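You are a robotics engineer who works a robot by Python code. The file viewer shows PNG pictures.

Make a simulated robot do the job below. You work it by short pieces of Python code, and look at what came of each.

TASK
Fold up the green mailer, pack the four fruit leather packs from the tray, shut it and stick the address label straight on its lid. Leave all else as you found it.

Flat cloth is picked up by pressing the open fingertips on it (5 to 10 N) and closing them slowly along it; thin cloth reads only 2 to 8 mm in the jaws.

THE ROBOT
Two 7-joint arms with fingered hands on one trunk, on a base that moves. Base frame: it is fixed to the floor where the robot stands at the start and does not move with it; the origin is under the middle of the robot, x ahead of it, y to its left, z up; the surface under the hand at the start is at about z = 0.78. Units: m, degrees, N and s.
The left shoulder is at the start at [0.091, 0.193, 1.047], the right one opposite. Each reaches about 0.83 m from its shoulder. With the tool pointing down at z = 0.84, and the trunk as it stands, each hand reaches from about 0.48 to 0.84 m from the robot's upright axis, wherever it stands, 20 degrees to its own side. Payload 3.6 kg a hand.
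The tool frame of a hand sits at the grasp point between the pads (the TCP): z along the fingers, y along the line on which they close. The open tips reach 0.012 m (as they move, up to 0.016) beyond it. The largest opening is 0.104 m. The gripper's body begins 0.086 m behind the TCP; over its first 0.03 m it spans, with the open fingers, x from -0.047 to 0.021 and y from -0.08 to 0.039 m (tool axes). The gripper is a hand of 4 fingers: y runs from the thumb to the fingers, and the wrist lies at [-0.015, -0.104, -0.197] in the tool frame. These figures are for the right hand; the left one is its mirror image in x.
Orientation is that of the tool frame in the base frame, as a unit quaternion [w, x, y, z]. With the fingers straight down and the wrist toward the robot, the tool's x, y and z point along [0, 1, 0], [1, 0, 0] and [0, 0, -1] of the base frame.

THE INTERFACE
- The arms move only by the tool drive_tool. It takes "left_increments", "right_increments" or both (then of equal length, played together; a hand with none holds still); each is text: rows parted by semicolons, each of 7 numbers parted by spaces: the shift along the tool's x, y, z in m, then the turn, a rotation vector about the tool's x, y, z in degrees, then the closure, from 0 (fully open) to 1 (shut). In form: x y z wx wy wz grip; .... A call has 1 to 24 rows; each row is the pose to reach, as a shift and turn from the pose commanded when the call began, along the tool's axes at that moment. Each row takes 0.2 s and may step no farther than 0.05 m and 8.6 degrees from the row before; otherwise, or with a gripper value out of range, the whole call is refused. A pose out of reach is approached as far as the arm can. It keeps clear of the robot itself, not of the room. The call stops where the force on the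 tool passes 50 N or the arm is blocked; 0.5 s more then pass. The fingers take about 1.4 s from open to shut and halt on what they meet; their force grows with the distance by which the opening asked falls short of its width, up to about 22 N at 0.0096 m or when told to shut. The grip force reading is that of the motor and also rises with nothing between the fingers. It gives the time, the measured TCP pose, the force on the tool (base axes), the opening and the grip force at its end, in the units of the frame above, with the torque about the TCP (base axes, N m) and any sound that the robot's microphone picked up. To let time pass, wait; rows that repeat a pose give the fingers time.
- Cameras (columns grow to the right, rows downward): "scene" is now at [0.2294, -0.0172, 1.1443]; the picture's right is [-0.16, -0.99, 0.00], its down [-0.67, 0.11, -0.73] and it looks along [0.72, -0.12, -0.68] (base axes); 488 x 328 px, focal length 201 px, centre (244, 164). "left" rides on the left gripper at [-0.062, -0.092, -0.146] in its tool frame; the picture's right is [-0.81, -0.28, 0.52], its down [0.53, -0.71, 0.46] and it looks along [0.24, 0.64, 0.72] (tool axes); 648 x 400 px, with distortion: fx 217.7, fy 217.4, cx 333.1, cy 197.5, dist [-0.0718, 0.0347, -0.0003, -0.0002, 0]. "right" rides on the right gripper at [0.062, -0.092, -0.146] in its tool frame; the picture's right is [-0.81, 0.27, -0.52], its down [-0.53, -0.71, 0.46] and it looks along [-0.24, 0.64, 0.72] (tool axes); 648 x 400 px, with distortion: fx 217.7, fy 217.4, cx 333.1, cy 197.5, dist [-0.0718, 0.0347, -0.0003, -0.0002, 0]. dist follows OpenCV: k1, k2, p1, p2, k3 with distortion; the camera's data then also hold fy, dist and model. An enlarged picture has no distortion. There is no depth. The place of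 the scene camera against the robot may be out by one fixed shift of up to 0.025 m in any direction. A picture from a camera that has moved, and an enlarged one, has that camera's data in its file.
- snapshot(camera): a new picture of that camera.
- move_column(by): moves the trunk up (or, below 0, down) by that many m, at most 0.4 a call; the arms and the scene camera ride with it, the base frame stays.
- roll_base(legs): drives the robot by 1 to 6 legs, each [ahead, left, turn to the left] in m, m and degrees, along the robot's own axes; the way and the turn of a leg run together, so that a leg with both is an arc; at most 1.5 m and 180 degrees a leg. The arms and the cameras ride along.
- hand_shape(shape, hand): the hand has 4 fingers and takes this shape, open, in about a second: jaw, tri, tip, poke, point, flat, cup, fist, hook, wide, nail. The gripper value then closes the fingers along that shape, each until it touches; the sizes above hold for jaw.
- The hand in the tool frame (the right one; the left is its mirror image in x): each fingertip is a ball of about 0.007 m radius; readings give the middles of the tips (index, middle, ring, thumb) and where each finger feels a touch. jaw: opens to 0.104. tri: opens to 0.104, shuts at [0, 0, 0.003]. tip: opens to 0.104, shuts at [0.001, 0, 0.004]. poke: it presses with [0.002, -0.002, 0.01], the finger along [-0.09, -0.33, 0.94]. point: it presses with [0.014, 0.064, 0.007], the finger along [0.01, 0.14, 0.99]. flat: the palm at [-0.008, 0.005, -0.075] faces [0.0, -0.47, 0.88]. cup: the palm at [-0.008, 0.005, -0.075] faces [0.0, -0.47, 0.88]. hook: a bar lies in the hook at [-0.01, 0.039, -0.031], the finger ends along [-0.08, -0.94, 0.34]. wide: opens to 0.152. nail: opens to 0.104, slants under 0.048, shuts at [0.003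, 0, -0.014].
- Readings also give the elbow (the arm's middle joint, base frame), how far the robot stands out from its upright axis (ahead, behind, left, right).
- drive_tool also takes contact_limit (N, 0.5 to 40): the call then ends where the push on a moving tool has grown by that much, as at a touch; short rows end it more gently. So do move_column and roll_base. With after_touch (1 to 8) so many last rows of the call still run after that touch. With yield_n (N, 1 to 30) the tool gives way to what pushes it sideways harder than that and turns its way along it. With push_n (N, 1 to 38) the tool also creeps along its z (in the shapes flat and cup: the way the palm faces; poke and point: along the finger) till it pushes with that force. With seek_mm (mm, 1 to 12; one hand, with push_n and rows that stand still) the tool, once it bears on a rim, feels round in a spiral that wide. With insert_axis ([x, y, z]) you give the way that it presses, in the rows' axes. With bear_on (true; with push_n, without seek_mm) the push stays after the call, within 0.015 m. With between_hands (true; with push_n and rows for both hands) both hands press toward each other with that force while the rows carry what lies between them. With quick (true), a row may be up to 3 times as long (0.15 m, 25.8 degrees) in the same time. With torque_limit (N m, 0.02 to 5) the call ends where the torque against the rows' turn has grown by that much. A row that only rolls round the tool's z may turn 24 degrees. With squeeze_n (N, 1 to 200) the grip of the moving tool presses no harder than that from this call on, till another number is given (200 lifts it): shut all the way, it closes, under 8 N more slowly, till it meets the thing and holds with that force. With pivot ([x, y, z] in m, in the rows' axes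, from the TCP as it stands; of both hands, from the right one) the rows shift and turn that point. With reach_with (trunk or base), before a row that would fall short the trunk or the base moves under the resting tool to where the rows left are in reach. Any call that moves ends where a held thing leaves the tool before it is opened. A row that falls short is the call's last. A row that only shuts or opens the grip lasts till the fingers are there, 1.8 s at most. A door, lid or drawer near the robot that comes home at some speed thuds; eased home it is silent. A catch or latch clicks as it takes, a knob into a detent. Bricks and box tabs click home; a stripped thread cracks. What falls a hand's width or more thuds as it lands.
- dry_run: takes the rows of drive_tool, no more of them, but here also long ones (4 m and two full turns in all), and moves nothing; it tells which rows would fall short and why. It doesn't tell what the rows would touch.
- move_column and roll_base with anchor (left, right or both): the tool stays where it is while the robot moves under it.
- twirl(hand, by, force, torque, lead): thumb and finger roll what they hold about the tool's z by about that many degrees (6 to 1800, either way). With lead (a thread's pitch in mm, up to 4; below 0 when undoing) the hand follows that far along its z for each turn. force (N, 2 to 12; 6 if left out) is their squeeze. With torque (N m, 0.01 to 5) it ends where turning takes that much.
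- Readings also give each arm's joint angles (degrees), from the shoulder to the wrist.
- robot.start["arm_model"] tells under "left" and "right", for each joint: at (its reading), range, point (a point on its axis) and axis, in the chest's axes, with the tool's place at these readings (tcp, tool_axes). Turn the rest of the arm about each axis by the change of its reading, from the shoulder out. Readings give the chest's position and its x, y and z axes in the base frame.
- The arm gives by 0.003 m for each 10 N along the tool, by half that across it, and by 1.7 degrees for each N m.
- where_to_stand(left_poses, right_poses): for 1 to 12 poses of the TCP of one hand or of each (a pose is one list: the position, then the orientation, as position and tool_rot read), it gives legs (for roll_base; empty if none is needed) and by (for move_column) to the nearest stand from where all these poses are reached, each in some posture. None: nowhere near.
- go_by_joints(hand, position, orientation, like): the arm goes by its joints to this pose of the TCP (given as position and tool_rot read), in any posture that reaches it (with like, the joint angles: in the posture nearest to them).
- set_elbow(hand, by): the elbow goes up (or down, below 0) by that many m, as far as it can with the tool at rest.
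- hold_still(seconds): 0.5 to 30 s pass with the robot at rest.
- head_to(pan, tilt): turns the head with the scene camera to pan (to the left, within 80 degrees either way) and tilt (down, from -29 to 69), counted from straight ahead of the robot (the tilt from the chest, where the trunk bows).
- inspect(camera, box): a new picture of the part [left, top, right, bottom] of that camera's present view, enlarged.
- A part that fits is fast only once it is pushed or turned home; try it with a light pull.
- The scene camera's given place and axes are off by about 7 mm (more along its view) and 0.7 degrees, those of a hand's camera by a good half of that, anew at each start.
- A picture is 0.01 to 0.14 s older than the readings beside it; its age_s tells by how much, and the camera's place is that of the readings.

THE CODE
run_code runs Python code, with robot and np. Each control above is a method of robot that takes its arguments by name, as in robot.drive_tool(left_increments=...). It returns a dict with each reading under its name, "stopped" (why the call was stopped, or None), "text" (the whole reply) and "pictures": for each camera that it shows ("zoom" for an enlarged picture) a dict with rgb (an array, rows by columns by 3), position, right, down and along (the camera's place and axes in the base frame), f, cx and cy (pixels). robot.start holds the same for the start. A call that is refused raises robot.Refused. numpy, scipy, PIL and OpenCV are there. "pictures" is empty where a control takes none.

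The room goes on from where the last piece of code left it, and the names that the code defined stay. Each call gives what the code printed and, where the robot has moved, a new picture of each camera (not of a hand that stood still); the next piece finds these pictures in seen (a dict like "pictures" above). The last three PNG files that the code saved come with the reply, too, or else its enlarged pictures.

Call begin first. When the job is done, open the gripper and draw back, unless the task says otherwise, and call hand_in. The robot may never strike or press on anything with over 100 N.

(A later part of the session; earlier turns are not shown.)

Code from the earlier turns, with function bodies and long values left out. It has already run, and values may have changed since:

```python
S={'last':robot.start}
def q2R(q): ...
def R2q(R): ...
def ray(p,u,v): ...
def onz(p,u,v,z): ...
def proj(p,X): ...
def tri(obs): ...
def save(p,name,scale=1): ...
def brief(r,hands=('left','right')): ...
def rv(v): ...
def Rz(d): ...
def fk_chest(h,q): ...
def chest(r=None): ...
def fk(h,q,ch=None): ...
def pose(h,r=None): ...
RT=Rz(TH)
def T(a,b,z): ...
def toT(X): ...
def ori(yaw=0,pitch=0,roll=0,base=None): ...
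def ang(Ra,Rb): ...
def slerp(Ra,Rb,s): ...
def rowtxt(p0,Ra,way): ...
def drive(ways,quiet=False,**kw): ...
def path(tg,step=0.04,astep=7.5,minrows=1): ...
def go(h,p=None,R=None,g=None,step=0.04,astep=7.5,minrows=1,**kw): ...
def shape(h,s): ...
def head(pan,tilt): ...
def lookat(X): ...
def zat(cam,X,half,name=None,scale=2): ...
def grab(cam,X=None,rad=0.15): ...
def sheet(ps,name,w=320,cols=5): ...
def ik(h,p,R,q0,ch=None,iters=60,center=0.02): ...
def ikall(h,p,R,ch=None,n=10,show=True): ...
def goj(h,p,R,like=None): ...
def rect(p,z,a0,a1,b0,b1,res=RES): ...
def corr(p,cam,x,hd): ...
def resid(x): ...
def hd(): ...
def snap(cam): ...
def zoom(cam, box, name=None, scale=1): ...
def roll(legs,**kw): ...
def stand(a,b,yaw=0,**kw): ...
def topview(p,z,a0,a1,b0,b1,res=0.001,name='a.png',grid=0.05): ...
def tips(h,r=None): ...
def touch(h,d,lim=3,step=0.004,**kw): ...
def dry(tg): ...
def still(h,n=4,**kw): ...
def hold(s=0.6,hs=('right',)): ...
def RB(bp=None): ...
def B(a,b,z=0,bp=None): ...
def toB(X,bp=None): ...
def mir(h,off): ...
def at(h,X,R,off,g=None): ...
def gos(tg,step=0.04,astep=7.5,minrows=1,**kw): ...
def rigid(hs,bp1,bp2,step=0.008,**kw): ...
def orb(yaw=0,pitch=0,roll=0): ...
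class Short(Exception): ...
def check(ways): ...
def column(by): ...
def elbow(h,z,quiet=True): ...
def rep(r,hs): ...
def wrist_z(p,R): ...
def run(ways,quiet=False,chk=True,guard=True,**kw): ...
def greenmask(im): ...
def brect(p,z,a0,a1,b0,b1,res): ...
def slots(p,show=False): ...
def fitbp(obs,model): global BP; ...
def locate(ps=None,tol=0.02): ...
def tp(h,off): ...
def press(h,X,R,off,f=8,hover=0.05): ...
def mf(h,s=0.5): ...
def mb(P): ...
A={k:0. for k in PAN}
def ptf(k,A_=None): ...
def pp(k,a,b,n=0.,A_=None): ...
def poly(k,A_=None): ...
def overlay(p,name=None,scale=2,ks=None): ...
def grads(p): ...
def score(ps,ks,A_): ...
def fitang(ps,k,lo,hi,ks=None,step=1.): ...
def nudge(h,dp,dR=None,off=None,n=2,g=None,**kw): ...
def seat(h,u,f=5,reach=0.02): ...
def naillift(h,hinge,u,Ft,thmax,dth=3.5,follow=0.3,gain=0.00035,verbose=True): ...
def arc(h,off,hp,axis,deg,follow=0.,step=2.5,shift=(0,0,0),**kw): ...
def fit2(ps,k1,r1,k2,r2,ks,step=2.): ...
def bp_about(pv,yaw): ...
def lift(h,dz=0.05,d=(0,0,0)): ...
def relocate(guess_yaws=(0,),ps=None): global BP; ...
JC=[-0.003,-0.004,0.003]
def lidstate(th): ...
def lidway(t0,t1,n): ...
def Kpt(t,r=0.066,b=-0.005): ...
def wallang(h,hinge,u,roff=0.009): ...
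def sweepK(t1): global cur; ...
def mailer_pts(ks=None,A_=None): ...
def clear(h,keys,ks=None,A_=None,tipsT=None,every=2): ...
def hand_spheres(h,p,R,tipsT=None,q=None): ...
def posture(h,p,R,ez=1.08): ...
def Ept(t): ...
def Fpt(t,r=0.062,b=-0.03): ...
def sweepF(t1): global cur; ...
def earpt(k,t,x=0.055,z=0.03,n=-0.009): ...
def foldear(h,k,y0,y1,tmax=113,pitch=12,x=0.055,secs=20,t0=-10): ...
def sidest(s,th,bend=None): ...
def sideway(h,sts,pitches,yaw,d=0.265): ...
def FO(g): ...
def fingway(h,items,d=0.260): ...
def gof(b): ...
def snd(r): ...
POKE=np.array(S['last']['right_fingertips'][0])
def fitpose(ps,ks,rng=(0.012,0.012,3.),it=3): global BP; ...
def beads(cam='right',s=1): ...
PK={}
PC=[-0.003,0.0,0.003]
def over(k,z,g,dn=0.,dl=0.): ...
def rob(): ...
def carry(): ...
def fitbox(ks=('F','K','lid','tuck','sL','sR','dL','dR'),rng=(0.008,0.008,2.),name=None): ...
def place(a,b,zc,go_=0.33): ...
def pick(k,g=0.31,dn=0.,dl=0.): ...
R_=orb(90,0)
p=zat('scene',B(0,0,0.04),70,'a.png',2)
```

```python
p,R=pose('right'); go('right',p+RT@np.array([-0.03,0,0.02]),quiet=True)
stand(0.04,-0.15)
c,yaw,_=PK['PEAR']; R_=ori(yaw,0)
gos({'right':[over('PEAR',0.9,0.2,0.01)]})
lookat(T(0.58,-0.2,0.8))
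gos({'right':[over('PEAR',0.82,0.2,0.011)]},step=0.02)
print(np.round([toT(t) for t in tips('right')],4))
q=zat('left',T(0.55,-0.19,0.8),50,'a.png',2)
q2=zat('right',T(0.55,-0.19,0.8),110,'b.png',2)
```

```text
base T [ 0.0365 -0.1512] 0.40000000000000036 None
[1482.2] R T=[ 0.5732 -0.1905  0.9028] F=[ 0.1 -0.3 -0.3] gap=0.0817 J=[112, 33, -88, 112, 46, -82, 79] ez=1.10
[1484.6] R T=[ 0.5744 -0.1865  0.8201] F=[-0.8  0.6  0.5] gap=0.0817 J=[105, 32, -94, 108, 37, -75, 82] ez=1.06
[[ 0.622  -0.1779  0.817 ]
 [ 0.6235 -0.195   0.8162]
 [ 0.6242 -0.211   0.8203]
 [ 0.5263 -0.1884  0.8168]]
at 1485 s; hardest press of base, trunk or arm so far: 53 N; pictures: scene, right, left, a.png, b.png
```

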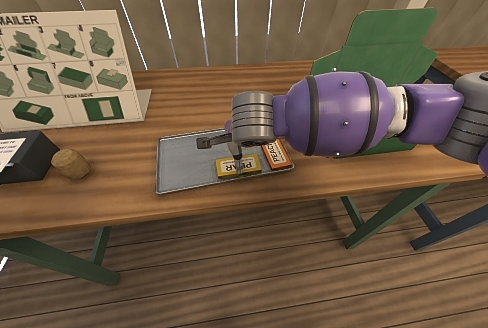

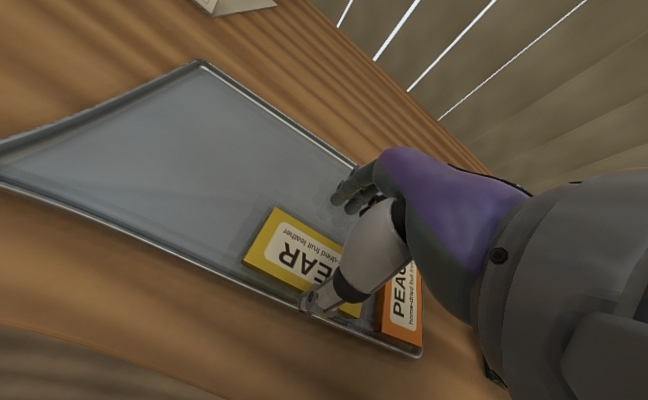

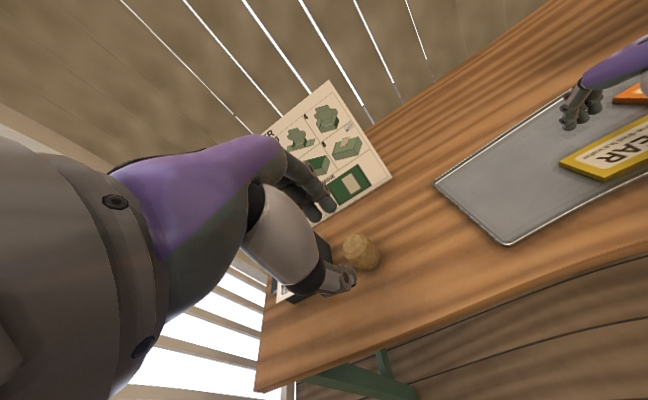

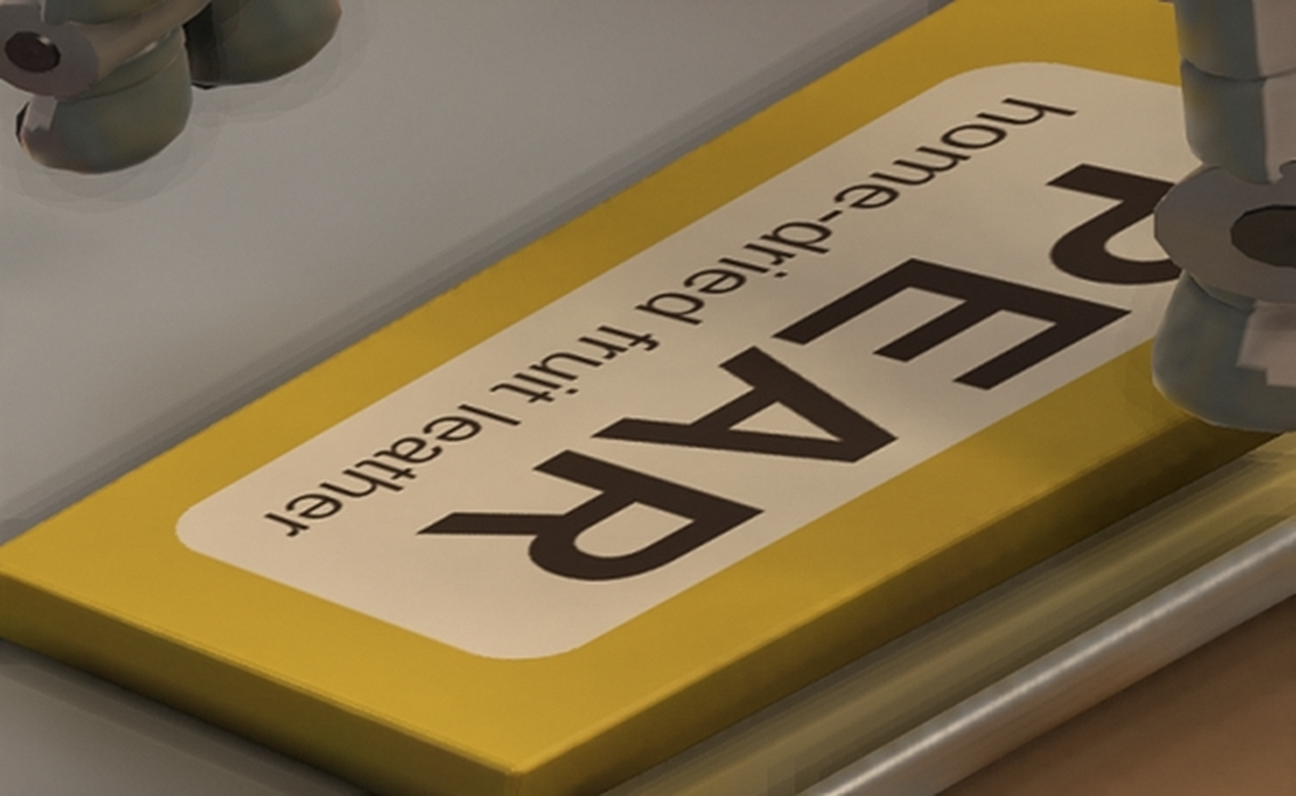

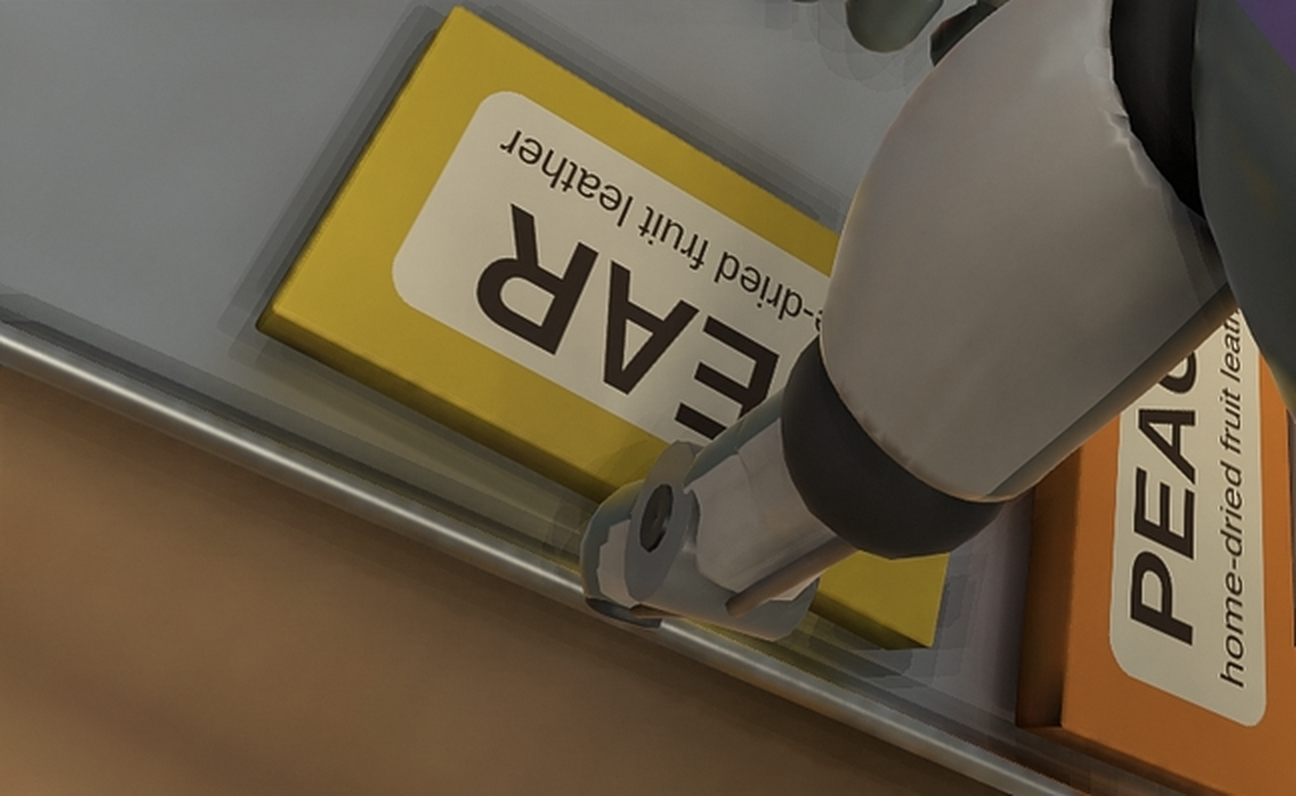

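```python
nudge('right',RT@np.array([-0.001,-0.003,0]))
r=touch('right',[0,0,-0.021],lim=1.5,step=0.002); print(np.round([toT(t) for t in tips('right')],4))
if r['stopped']: nudge('right',[0,0,0.001])
r=touch('right',pose('right')[1]@np.array([0,0.024,0]),lim=3,step=0.003); print(np.round([toT(t) for t in tips('right')],4))
q2=zat('right',T(0.57,-0.19,0.8),130,'b.png',2)
```

```text
[1488.5] R T=[ 0.5721 -0.1896  0.8018] F=[-0.1  0.2  1.1] gap=0.0817 J=[102, 32, -95, 107, 34, -74, 83] ez=1.05 touch=t
   STOP stopped in row 11 (right hand): the force on the tool changed by as much as was asked; the commanded pose now 
[[ 0.6197 -0.1811  0.7987]
 [ 0.6213 -0.1982  0.7979]
 [ 0.622  -0.2142  0.8021]
 [ 0.5241 -0.1916  0.7985]]
[1491.3] R T=[ 0.5983 -0.1874  0.8013] F=[ 0.   0.  -0.3] gap=0.0821 J=[103, 30, -94, 101, 36, -71, 79] ez=1.05
[[ 0.6459 -0.1788  0.7982]
 [ 0.6475 -0.196   0.7974]
 [ 0.6482 -0.2119  0.8016]
 [ 0.5482 -0.1903  0.7978]]
at 1491 s; hardest press of base, trunk or arm so far: 53 N; pictures: scene, right, b.png
```

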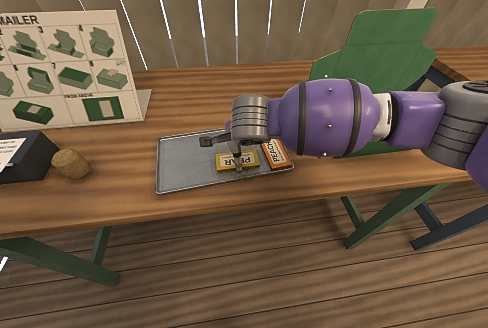

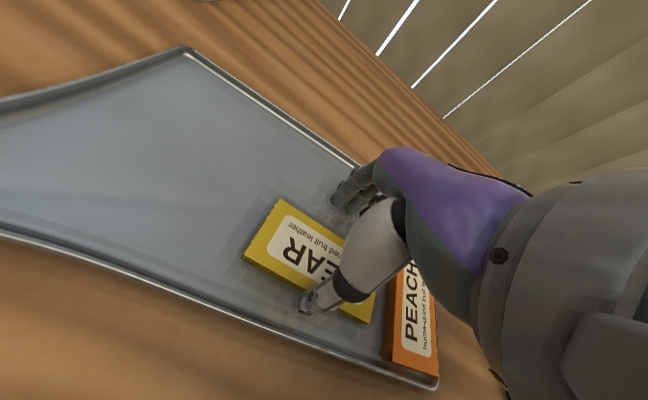

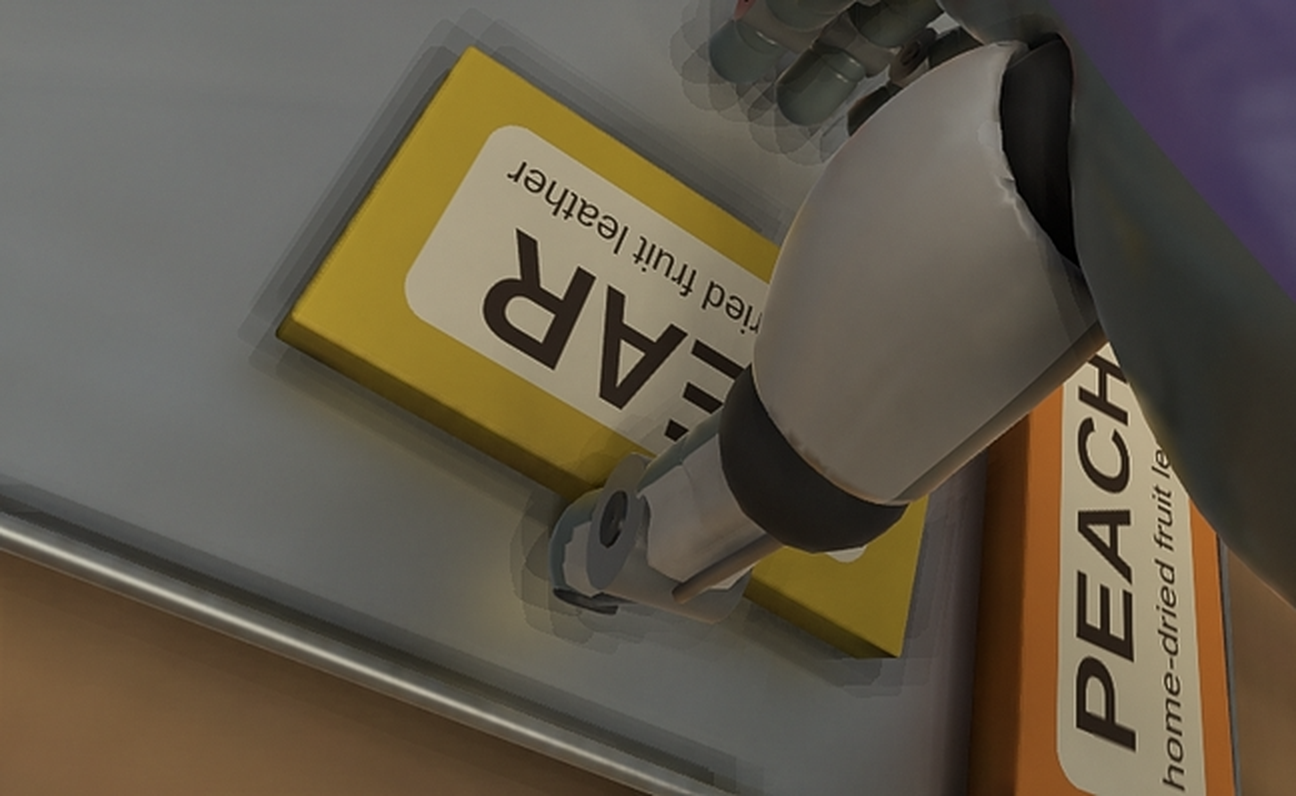

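```python
nudge('right',pose('right')[1]@np.array([0,-0.012,0]))
r=touch('right',[0,0,-0.007],lim=2.0,step=0.002)
if r['stopped']: nudge('right',[0,0,0.001])
r=go('right',g=1.0,minrows=8,squeeze_n=10); print(np.round([toT(t) for t in tips('right')],4))
lift('right',0.03); r=hold(1.0)
assert 0.047<r['right_finger_gap']<0.056
q=snap('right')
p,R=pose('right'); go('right',np.r_[p[:2],0.92],step=0.02,quiet=True); stand(0.08,-0.2)
carry(); fitbox()
gos({'right':[at('right',B(0.004,0.04,0.125),orb(90,0),PC)]},quiet=True)
p=zat('scene',B(0,0,0.08),70,'a.png',2)
```

```text
[1493.3] R T=[ 0.5841 -0.189   0.7969] F=[ 0.1 -0.3  1.2] gap=0.0821 J=[101, 31, -94, 103, 34, -72, 81] ez=1.05
[1496.1] R T=[ 0.5841 -0.189   0.797 ] Fm=[ 0.2 -0.1  0.3] gap=0.0511 J=[101, 31, -94, 103, 34, -72, 81] ez=1.05 touch=imrt
[[ 0.6171 -0.1816  0.7929]
 [ 0.6189 -0.1987  0.7928]
 [ 0.6195 -0.214   0.7971]
 [ 0.5505 -0.1895  0.7935]]
[1497.9] R T=[ 0.5846 -0.1895  0.8268] Fm=[ 0.1  0.  -0.5] gap=0.0506 J=[105, 32, -93, 106, 38, -74, 80] ez=1.06 touch=imrt
base T [ 0.0792 -0.2016] 0.40000000000000036 None
[1505.0] R T=[ 0.621  -0.2533  0.9285] F=[ 0.2 -0.4 -1.1] gap=0.0512 J=[110, 36, -77, 86, 107, -69, -46] ez=1.10 touch=imrt
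base T [ 0.0787 -0.5456] 0.6000000000000014 None
BP [ 0.6381 -0.5856  0.6667]
at 1511 s; hardest press of base, trunk or arm so far: 53 N; pictures: scene, right, left, a.png
```

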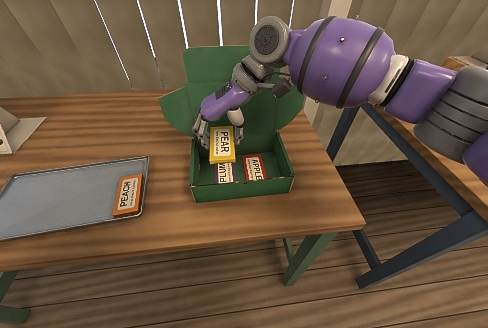

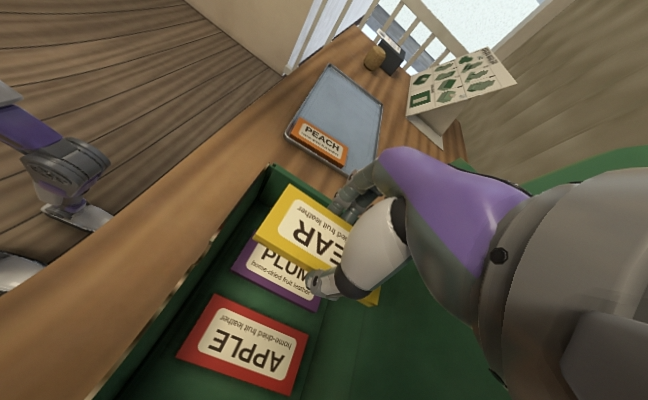

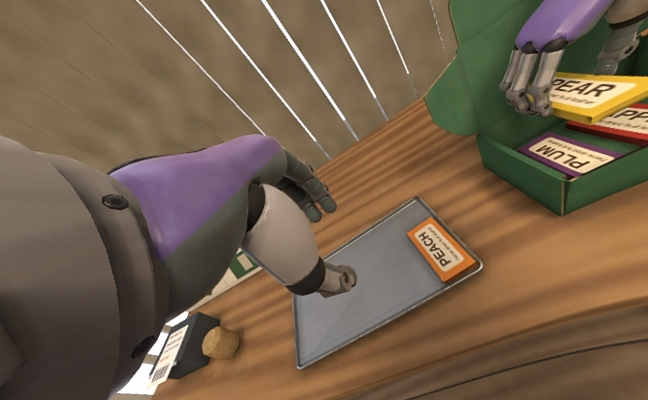

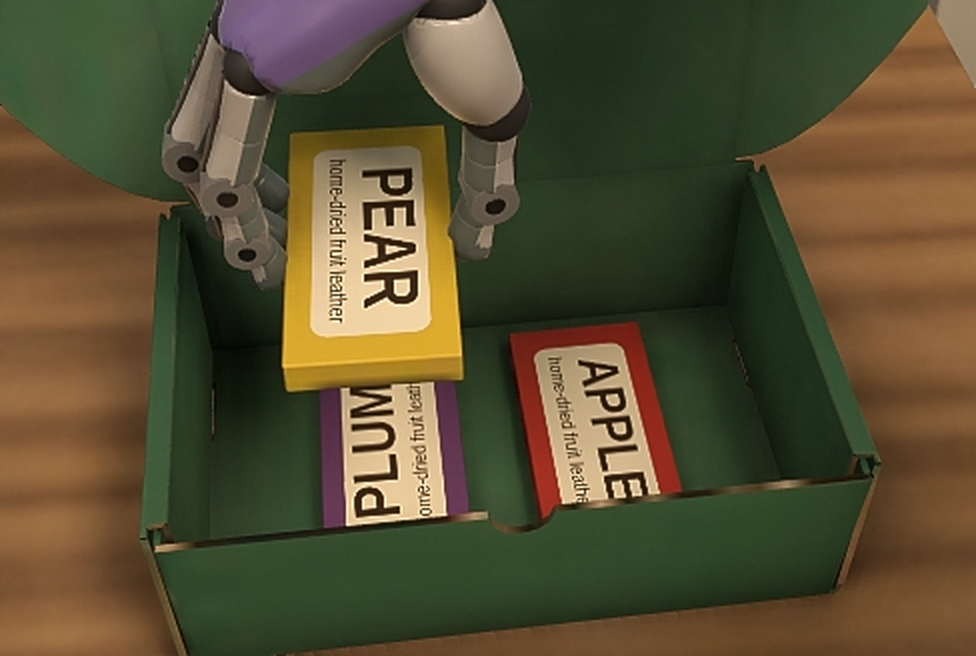

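```python
place(0.004,0.041,0.028)
p,R=pose('right'); go('right',p+RT@np.array([-0.04,0,0.01]),quiet=True)
stand(0.06,-0.25)
lookat(T(0.6,-0.3,0.8))
gos({'right':[over('PEACH',0.9,0.2,0.011)]})
gos({'right':[over('PEACH',0.82,0.2,0.0105)]},step=0.02)
print(np.round([toT(t) for t in tips('right')],4))
q=zat('scene',T(0.6,-0.32,0.8),45,'a.png',2)
```

```text
[1515.1] R T=[ 0.6366 -0.5453  0.8239] F=[ 0.1  0.1 -0.6] gap=0.0507 J=[101, 24, -80, 72, 101, -61, -52] ez=1.05 touch=imrt
[1517.7] R T=[ 0.637  -0.5449  0.8085] F=[ 0.1 -0.6  1.1] gap=0.0508 J=[99, 24, -81, 70, 101, -60, -54] ez=1.04 touch=imrt
   STOP stopped in row 10 (right hand): the force on the tool changed by as much as was asked; the commanded pose now 
[0.0024 0.0408 0.0255]
[1519.7] R T=[ 0.637  -0.5449  0.8082] Fm=[ 0.2 -0.   0.5] gap=0.0702 J=[99, 24, -81, 70, 101, -60, -54] ez=1.04
[1522.1] R T=[ 0.6347 -0.5464  0.9235] F=[-0.4  0.2 -0.6] gap=0.0708 J=[110, 27, -77, 78, 104, -69, -45] ez=1.09
base T [ 0.0694 -0.2441] 0.40000000000000036 None
[1527.9] R T=[ 0.5949 -0.2876  0.9033] F=[ 0.2 -0.7  0.2] gap=0.0847 J=[106, 34, -76, 83, 106, -70, -52] ez=1.08
[1529.4] R T=[ 0.5916 -0.29    0.8232] F=[ 0.5  0.7 -0.4] gap=0.0847 J=[98, 32, -78, 80, 103, -65, -58] ez=1.05
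[[ 0.5798 -0.2426  0.8193]
 [ 0.5961 -0.2406  0.8193]
 [ 0.6143 -0.2391  0.8212]
 [ 0.5975 -0.34    0.8205]]
at 1529 s; hardest press of base, trunk or arm so far: 53 N; pictures: scene, right, left, a.png
```

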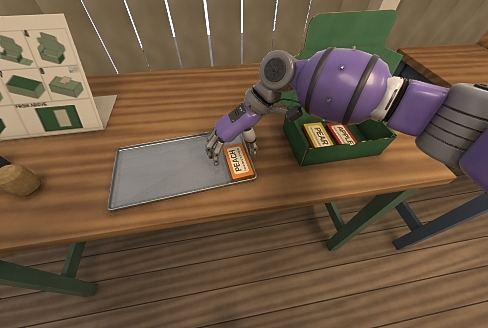

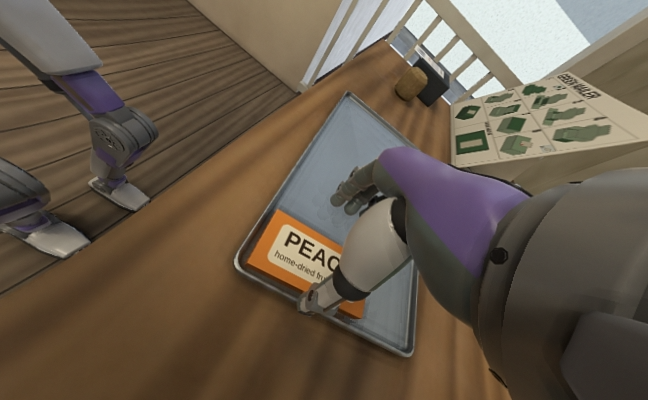

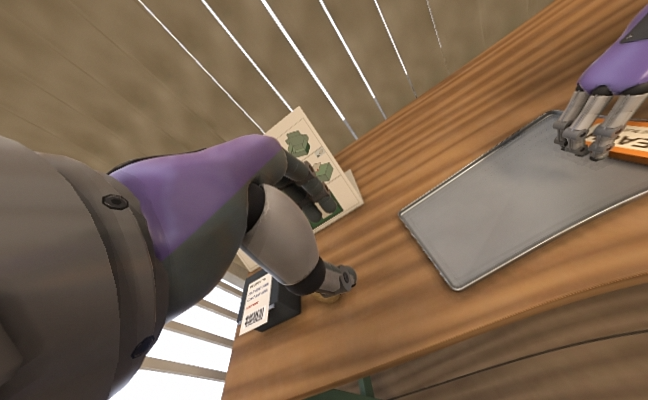

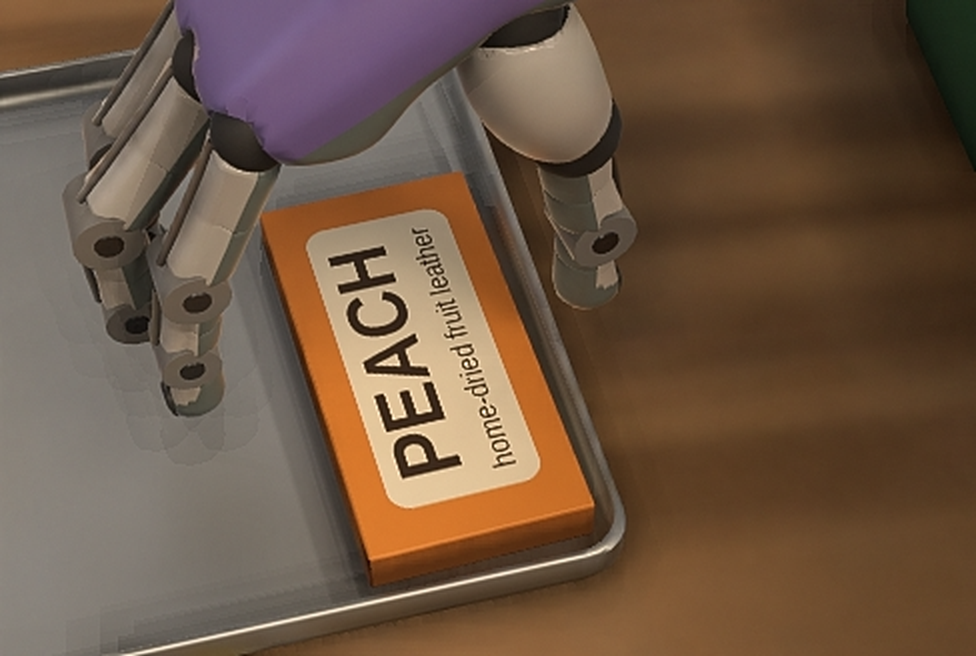

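```python
nudge('right',RT@np.array([0.004,0.0025,0]))
r=touch('right',[0,0,-0.023],lim=1.5,step=0.002); print(np.round([toT(t) for t in tips('right')],4))
if r['stopped']: nudge('right',[0,0,0.001])
r=touch('right',RT@np.array([0.0,0.028,0]),lim=2.5,step=0.003); print(np.round([toT(t) for t in tips('right')],4))
q=zat('scene',T(0.6,-0.3,0.8),45,'a.png',2)
```

```text
[1533.2] R T=[ 0.5971 -0.2881  0.8013] F=[ 0.1 -0.3  0.8] gap=0.0843 J=[96, 30, -78, 76, 102, -64, -61] ez=1.04 touch=t
   STOP stopped in row 12 (right hand): the force on the tool changed by as much as was asked; the commanded pose now 
[[ 0.5853 -0.2407  0.7973]
 [ 0.6016 -0.2387  0.7974]
 [ 0.6198 -0.2373  0.7993]
 [ 0.603  -0.3381  0.7987]]
[1536.7] R T=[ 0.5948 -0.2587  0.8019] F=[ 0.3 -0.2  0.7] gap=0.083 J=[96, 27, -78, 75, 101, -63, -58] ez=1.04
[[ 0.583  -0.2113  0.7979]
 [ 0.5993 -0.2093  0.798 ]
 [ 0.6175 -0.2079  0.7999]
 [ 0.6006 -0.3078  0.7993]]
at 1537 s; hardest press of base, trunk or arm so far: 53 N; pictures: scene, right, a.png
```

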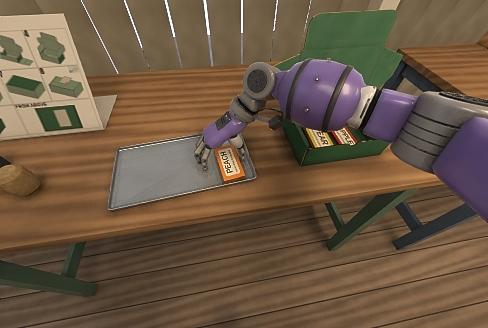

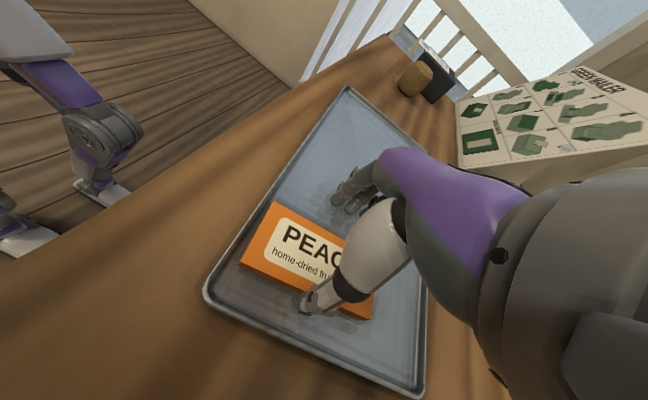

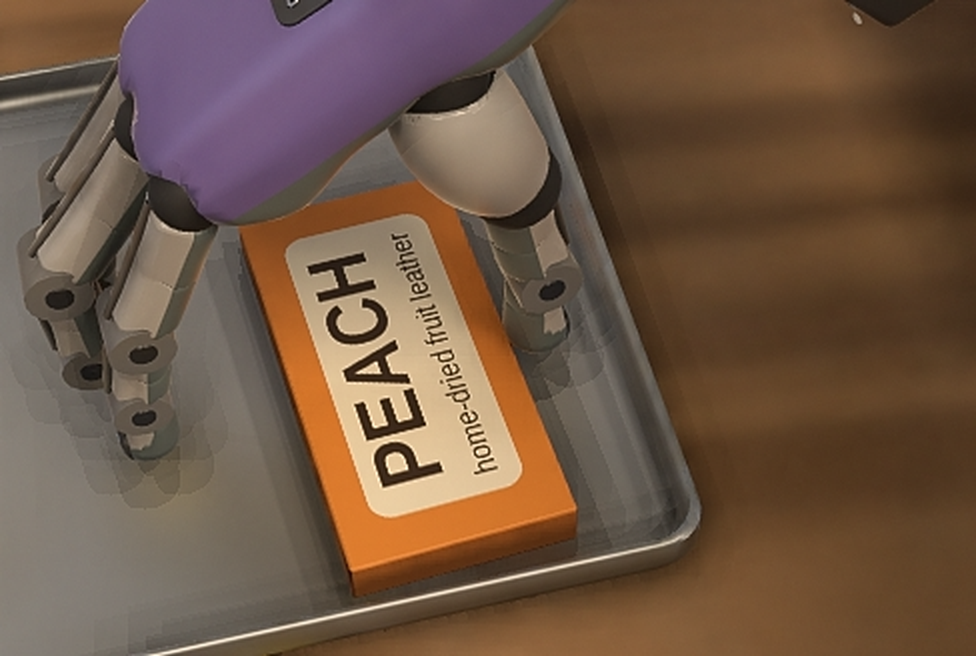

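```python
nudge('right',pose('right')[1]@np.array([0,-0.012,0]))
r=touch('right',[0,0,-0.007],lim=2.0,step=0.002)
if r['stopped']: nudge('right',[0,0,0.001])
r=go('right',g=1.0,minrows=8,squeeze_n=10); print(np.round([toT(t) for t in tips('right')],4))
lift('right',0.03); r=hold(1.0)
assert 0.047<r['right_finger_gap']<0.056
carry(); fitbox()
place(0.004,-0.039,0.028)
p=zat('scene',B(0,0,0.05),70,'a.png',2)
```

```text
[1539.1] R T=[ 0.5968 -0.2729  0.7953] F=[0.6 0.2 1.1] gap=0.083 J=[96, 28, -78, 74, 101, -63, -60] ez=1.03 touch=m
   STOP stopped in row 4 (right hand): the force on the tool changed by as much as was asked; the commanded pose now l
[1542.3] R T=[ 0.5982 -0.2717  0.7959] Fm=[0.  0.1 0.3] gap=0.0518 J=[96, 28, -78, 74, 101, -64, -60] ez=1.03 touch=imrt
[[ 0.5882 -0.2393  0.7916]
 [ 0.6051 -0.2356  0.7915]
 [ 0.6215 -0.2339  0.7953]
 [ 0.6016 -0.3031  0.7926]]
[1544.1] R T=[ 0.597  -0.2719  0.8269] Fm=[ 0.   0.2 -0.7] gap=0.0518 J=[98, 29, -76, 77, 101, -66, -57] ez=1.05 touch=imrt
[1546.1] R T=[ 0.6231 -0.294   0.9264] F=[ 0.8 -0.3  0. ] gap=0.0515 J=[106, 32, -72, 78, 104, -73, -48] ez=1.09 touch=imrt
base T [ 0.0727 -0.5519] 0.3000000000000007 None
BP [ 0.6381 -0.5849  0.6667]
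[1555.2] R T=[ 0.6386 -0.6233  0.8224] F=[ 0.8  0.6 -1.3] gap=0.0512 J=[97, 32, -74, 71, 102, -66, -60] ez=1.04 touch=imrt
[1557.7] R T=[ 0.6399 -0.622   0.808 ] F=[0.8 0.5 0.9] gap=0.0512 J=[95, 31, -74, 70, 101, -65, -62] ez=1.04 touch=imrt
   STOP stopped in row 10 (right hand): the force on the tool changed by as much as was asked; the commanded pose now 
[ 0.0044 -0.0371  0.025 ]
[1560.0] R T=[ 0.6399 -0.6221  0.8078] Fm=[-0.3 -0.   0.3] gap=0.0733 J=[95, 31, -74, 70, 101, -65, -62] ez=1.04
[1562.4] R T=[ 0.6402 -0.6217  0.9245] F=[0.4 0.7 0.1] gap=0.0712 J=[106, 33, -70, 77, 104, -74, -52] ez=1.09
at 1562 s; hardest press of base, trunk or arm so far: 53 N; pictures: scene, right, left, a.png
```

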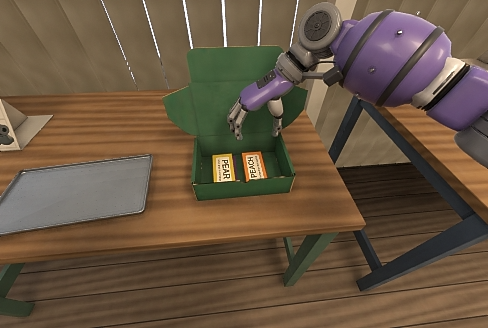

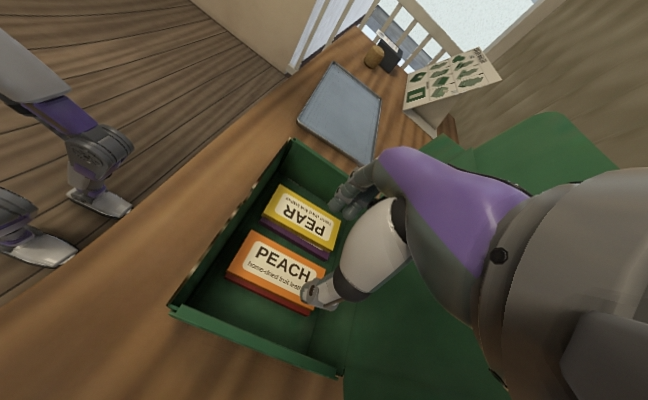

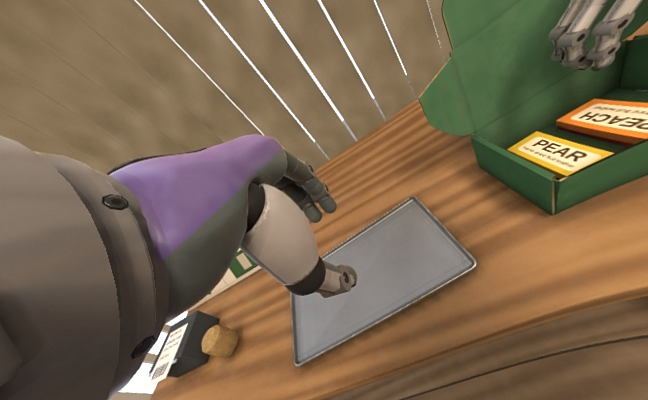

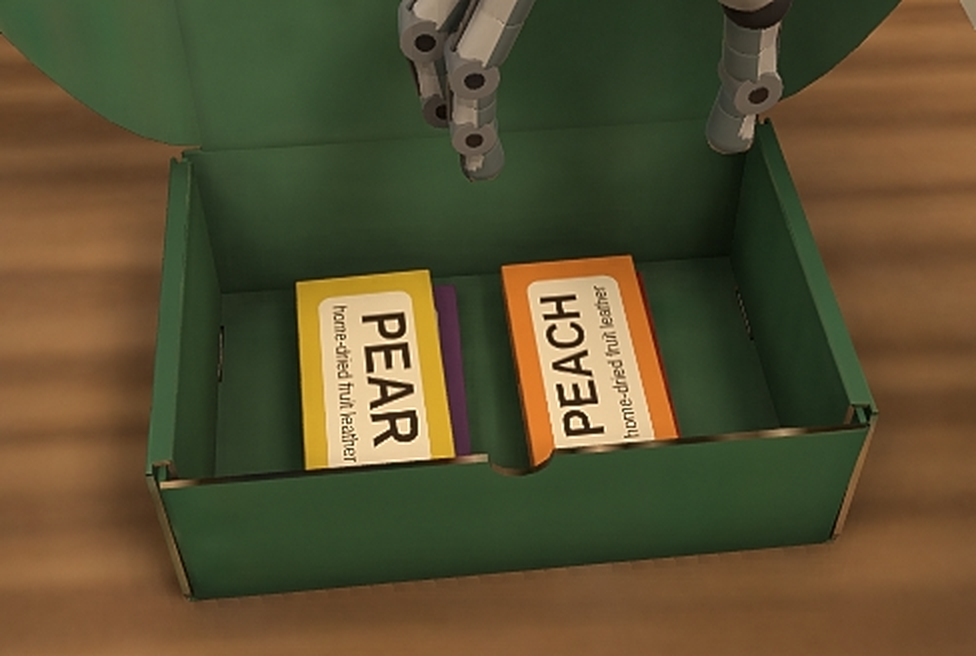

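```python
print([j['range'] for j in robot.start['arm_model']['left']['joints']] if isinstance(robot.start['arm_model']['left'],dict) and 'joints' in robot.start['arm_model']['left'] else robot.start['arm_model']['left'].keys())
gos({'right':[(T(0.53,-0.8,0.96),ori(70,15),0.5)]})
print(S['last']['trunk travel left (down, up)'])
column(0.13)
stand(0.19,-0.6)
lookat(B(0.05,0,0.14))
p=zat('scene',B(0.05,0,0.15),120,None,2)
fitpose([p],['F','K','sL','sR'],rng=(0.006,0.006,1.5))
fit2([p],'K',(80,90),'lid',(-6,10),['lid','K'],1.)
fitang([p],'tuck',-15,15); fitang([p],'dL',-15,20); fitang([p],'dR',-15,20); fitang([p],'F',78,92)
overlay(p,'a.png',2)
print(A); print(np.round([pp('tuck',a,0) for a in (0.308,0.381)],4)); print(np.round(toB(poly('dR')[0]),3) if 0 else np.round([toB(x) for x in poly('dR')],3))
```

```text
dict_keys(['at', 'range', 'point', 'axis', 'slides', 'tcp', 'tool_axes'])
[1564.6] R T=[ 0.5267 -0.7994  0.9606] F=[-0.1  0.2 -0.7] gap=0.0529 J=[86, 81, -56, 109, 126, -57, -56] ez=1.12
[-0.379, 0.157]
trunk [-0.509, 0.027] [ 0.0791 -0.5513  1.2935] None
base T [ 0.1899 -0.5999] 0.20000000000000107 None
BP [ 0.639  -0.5854  0.9167]
K 89.0 lid -3.0
tuck 4.0 peak/median 1.77
dL -1.0 peak/median 1.36
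dR 3.0 peak/median 1.35
F 85.0 peak/median 1.12
{'base': 0.0, 'F': 85.0, 'K': 89.0, 'lid': -3.0, 'tuck': 4.0, 'eFL': 90, 'eKL': 90, 'dL': -1.0, 'oL': 90, 'sL': 90, 'iL': 90, 'eFR': 90, 'eKR': 90, 'dR': 3.0, 'oR': 90, 'sR': 90, 'iR': 90}
[[0.0914 0.     0.2293]
 [0.0914 0.     0.3023]]
[[ 0.081 -0.111  0.08 ]
 [ 0.08  -0.136  0.09 ]
 [ 0.081 -0.157  0.11 ]
 [ 0.082 -0.179  0.145]
 [ 0.086 -0.179  0.201]
 [ 0.091 -0.112  0.223]]
at 1570 s; hardest press of base, trunk or arm so far: 53 N; pictures: scene, right, left, a.png
```

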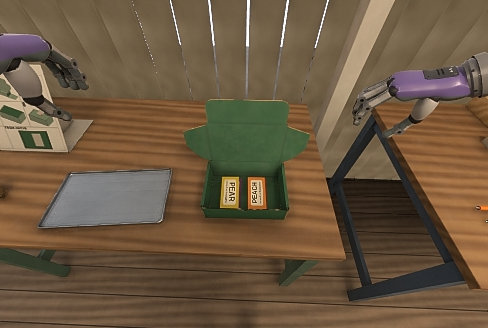

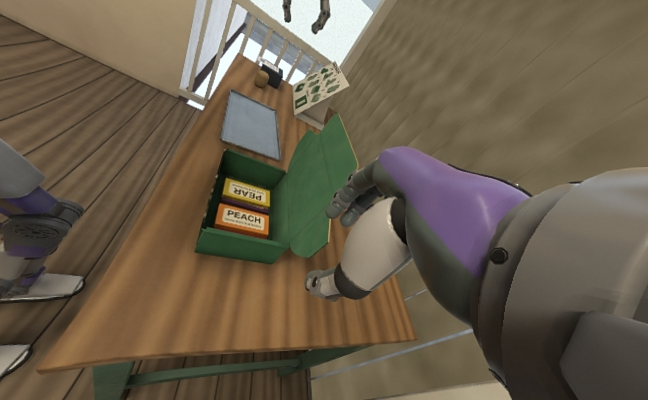

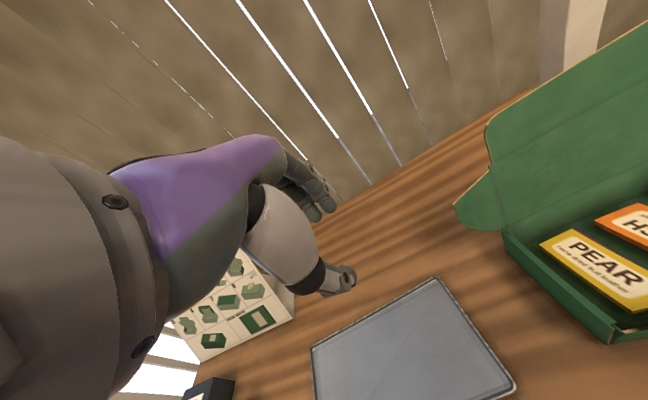

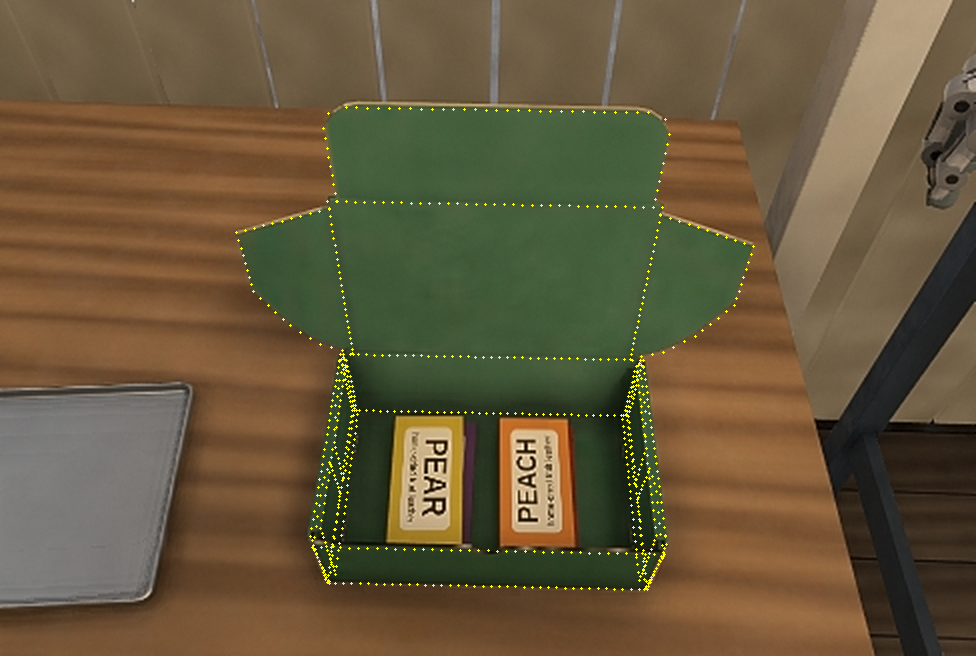

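```python
print(robot.start['arm_model']['left']['range'])
q=zat('right',B(0.05,-0.05,0.15),130,None,2)
ps=[p,q]
fit2(ps,'K',(80,90),'lid',(-6,10),['lid','K'],1.)
fitang(ps,'tuck',-15,15); fitang(ps,'dR',-15,20)
overlay(q,'a.png',2)
print(np.round([pp('tuck',a,0) for a in (0.308,0.381)],4))
Xp=pp('tuck',0.342,-0.05); print(Xp)
RL=orb(0,3)
clear('left',[at('left',B(*(Xp+[0,0,0.08])),RL,JC,0.55),at('left',B(*Xp),RL,JC,0.55)],ks=['lid','dL','dR'])
def flapway(k,ths,r=0.052,a=0.255,R_=None,off=None,n=-0.008):
    s=1 if k=='dL' else -1; h='left' if s>0 else 'right'
    return [at(h,B(*pp(k,a,s*(0.1115+r),n,{**A,k:t})),R_,off,None) for t in ths]
RR=orb(90,35)
keys=[at('right',B(0.13,-0.22,0.19),RR,POKE)]+flapway('dR',[-20,0,30,60,100],R_=RR,off=POKE)
clear('right',keys,ks=['tuck','lid','sR'])
```

```text
[[-66.0, 170.0], [-23.0, 147.0], [-147.0, 147.0], [2.0, 144.0], [-164.0, 164.0], [-115.0, 115.0], [-172.0, 172.0]]
K 88.0 lid -2.0
tuck -1.0 peak/median 2.08
dR 2.0 peak/median 1.56
[[0.0927 0.     0.2293]
 [0.0991 0.     0.302 ]]
[ 0.0957 -0.05    0.2632]
left clearance (0.033, 'tip', 'lid', '11/12') joint margin 9
right clearance (0.015, 'tip', 'lid', '8/11') joint margin -1
at 1570 s; hardest press of base, trunk or arm so far: 53 N; pictures: a.png
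```

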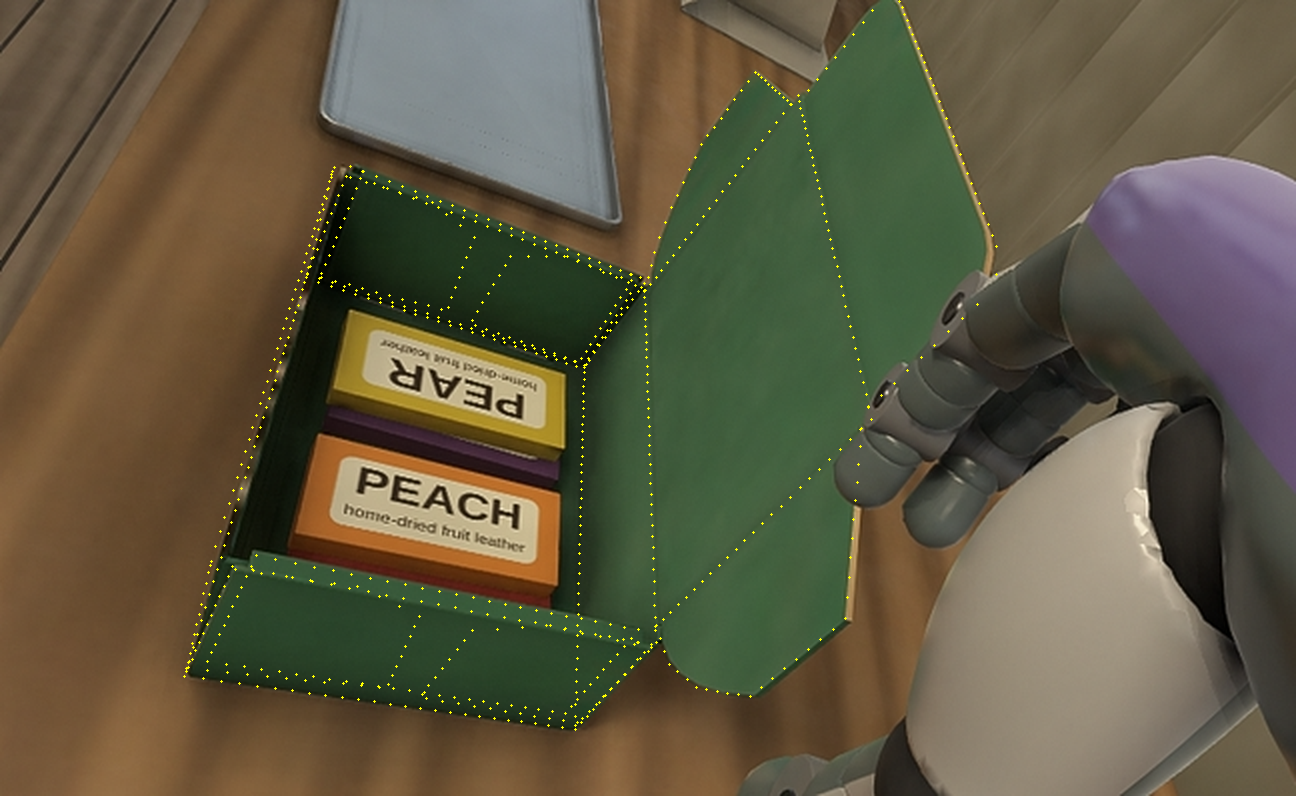

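```python
def tryk(h,keys,dst=(0,0,0)):
    q=S['last'][h+'_joint angles']; d=RT@np.array(dst,float); out=[]
    for p,R,g in keys:
        q,e,m,el=ik(h,p-d,R,q,iters=60,center=0.005); out.append((np.round(q).astype(int).tolist(),round(e,3),round(m),round(el[2]+dst[2],2)))
    return out
for dst in ((0,0,0),(0.03,-0.05,0),(0.03,-0.05,-0.05)):
    print(dst)
    print(' L',tryk('left',[at('left',B(*(Xp+[0,0,0.08])),RL,JC),at('left',B(*Xp),RL,JC)],dst))
    for yw,pt in ((90,35),(85,20),(75,25)):
        R_=orb(yw,pt)
        print(' R',yw,pt,tryk('right',flapway('dR',[-25,50,100],R_=R_,off=POKE),dst))
```

```text
(0, 0, 0)
 L [([93, 13, -71, 90, 41, -93, 68], np.float64(0.0), 22, np.float64(1.24)), ([88, 14, -80, 89, 37, -85, 74], np.float64(0.0), 30, np.float64(1.21))]
 R 90 35 [([73, 19, -33, 19, 109, -93, -106], np.float64(0.025), 17, np.float64(1.16)), ([57, 28, -28, 50, 110, -88, -93], np.float64(0.0), 27, np.float64(1.1)), ([51, 27, -27, 63, 109, -83, -86], np.float64(0.0), 32, np.float64(1.08))]
 R 85 20 [([72, 22, -39, 35, 101, -83, -91], np.float64(0.0), 32, np.float64(1.15)), ([56, 35, -36, 69, 102, -77, -76], np.float64(0.0), 38, np.float64(1.11)), ([53, 34, -37, 78, 100, -72, -69], np.float64(0.0), 43, np.float64(1.1))]
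 R 75 25 [([62, 28, -33, 51, 103, -73, -82], np.float64(0.0), 42, np.float64(1.12)), ([48, 36, -29, 77, 102, -68, -71], np.float64(0.0), 47, np.float64(1.09)), ([44, 35, -30, 85, 97, -64, -64], np.float64(0.0), 51, np.float64(1.08))]
(0.03, -0.05, 0)
 L [([92, 23, -71, 104, 44, -95, 71], np.float64(0.0), 20, np.float64(1.24)), ([88, 25, -81, 103, 38, -86, 76], np.float64(0.0), 29, np.float64(1.21))]
 R 90 35 [([66, 19, -33, 35, 109, -87, -98], np.float64(0.0), 28, np.float64(1.13)), ([49, 28, -28, 68, 109, -80, -85], np.float64(0.0), 35, np.float64(1.08)), ([45, 27, -28, 76, 106, -75, -79], np.float64(0.0), 40, np.float64(1.06))]
 R 85 20 [([63, 26, -40, 58, 101, -75, -78], np.float64(0.0), 40, np.float64(1.12)), ([52, 35, -39, 82, 100, -70, -67], np.float64(0.0), 45, np.float64(1.1)), ([51, 34, -41, 88, 95, -66, -61], np.float64(0.0), 49, np.float64(1.09))]
 R 75 25 [([55, 30, -36, 68, 100, -65, -71], np.float64(0.0), 50, np.float64(1.1)), ([44, 37, -33, 89, 98, -60, -62], np.float64(0.0), 55, np.float64(1.08)), ([42, 35, -35, 95, 92, -57, -55], np.float64(0.0), 49, np.float64(1.07))]
(0.03, -0.05, -0.05)
 L [([100, 23, -72, 102, 51, -97, 71], np.float64(0.0), 18, np.float64(1.23)), ([97, 25, -83, 104, 47, -87, 78], np.float64(0.0), 28, np.float64(1.21))]
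 R 90 35 [([65, 23, -33, 48, 111, -85, -88], np.float64(0.0), 30, np.float64(1.08)), ([51, 32, -28, 75, 111, -79, -77], np.float64(0.0), 36, np.float64(1.04)), ([48, 30, -29, 83, 107, -75, -71], np.float64(0.0), 40, np.float64(1.02))]
 R 85 20 [([66, 29, -41, 64, 102, -76, -71], np.float64(0.0), 39, np.float64(1.09)), ([56, 38, -39, 87, 101, -71, -61], np.float64(0.0), 44, np.float64(1.07)), ([55, 36, -41, 93, 97, -67, -54], np.float64(0.0), 48, np.float64(1.06))]
 R 75 25 [([58, 32, -36, 74, 100, -66, -64], np.float64(0.0), 49, np.float64(1.06)), ([48, 40, -33, 94, 98, -62, -54], np.float64(0.0), 50, np.float64(1.05)), ([47, 38, -36, 100, 92, -58, -47], np.float64(0.0), 44, np.float64(1.04))]
at 1570 s; hardest press of base, trunk or arm so far: 53 N; pictures: none, as the robot has not moved
```

```python
stand(0.205,-0.64)
shape('right','poke')
RL=orb(0,2); Xp=pp('tuck',0.340,-0.05)
gos({'left':[at('left',B(Xp[0]-0.02,0.1,0.37),RL,JC,0.6),at('left',B(*(Xp+[0,0,0.075])),RL,JC,0.6)]})
print(np.round([toB(t) for t in tips('left')],4))
r=gos({'left':[at('left',B(*Xp),RL,JC,0.6)]},step=0.01,contact_limit=2)
print(np.round([toB(t) for t in tips('left')],4))
q=zat('right',B(*Xp),70,'a.png',2)
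```

```text
base T [ 0.2021 -0.6331] 0.40000000000000036 None
right poke [[0.0012, 0.0056, 0.005], [-0.0089, -0.0031, -0.0446], [-0.0256, -0.0068, -0.0503], [0.0101, 0.0009, -0.037]] 0.0001
[1576.1] L T=[ 0.7393 -0.6378  1.1207] F=[-0.3  0.7  1. ] gap=0.0423 J=[86, 17, -63, 98, 37, -98, 63] ez=1.21
[[ 0.1266 -0.0601  0.3382]
 [ 0.1274 -0.0432  0.3381]
 [ 0.1278 -0.0273  0.3411]
 [ 0.07   -0.0539  0.3365]]
[1579.7] L T=[ 0.7419 -0.6375  1.0431] F=[-0.7 -0.7  0.5] gap=0.0423 J=[78, 18, -68, 96, 31, -91, 66] ez=1.17
[[ 0.1293 -0.0596  0.2607]
 [ 0.1299 -0.0427  0.2605]
 [ 0.1302 -0.0268  0.2636]
 [ 0.0726 -0.0539  0.2588]]
at 1580 s; hardest press of base, trunk or arm so far: 53 N; pictures: scene, right, left, a.png
```

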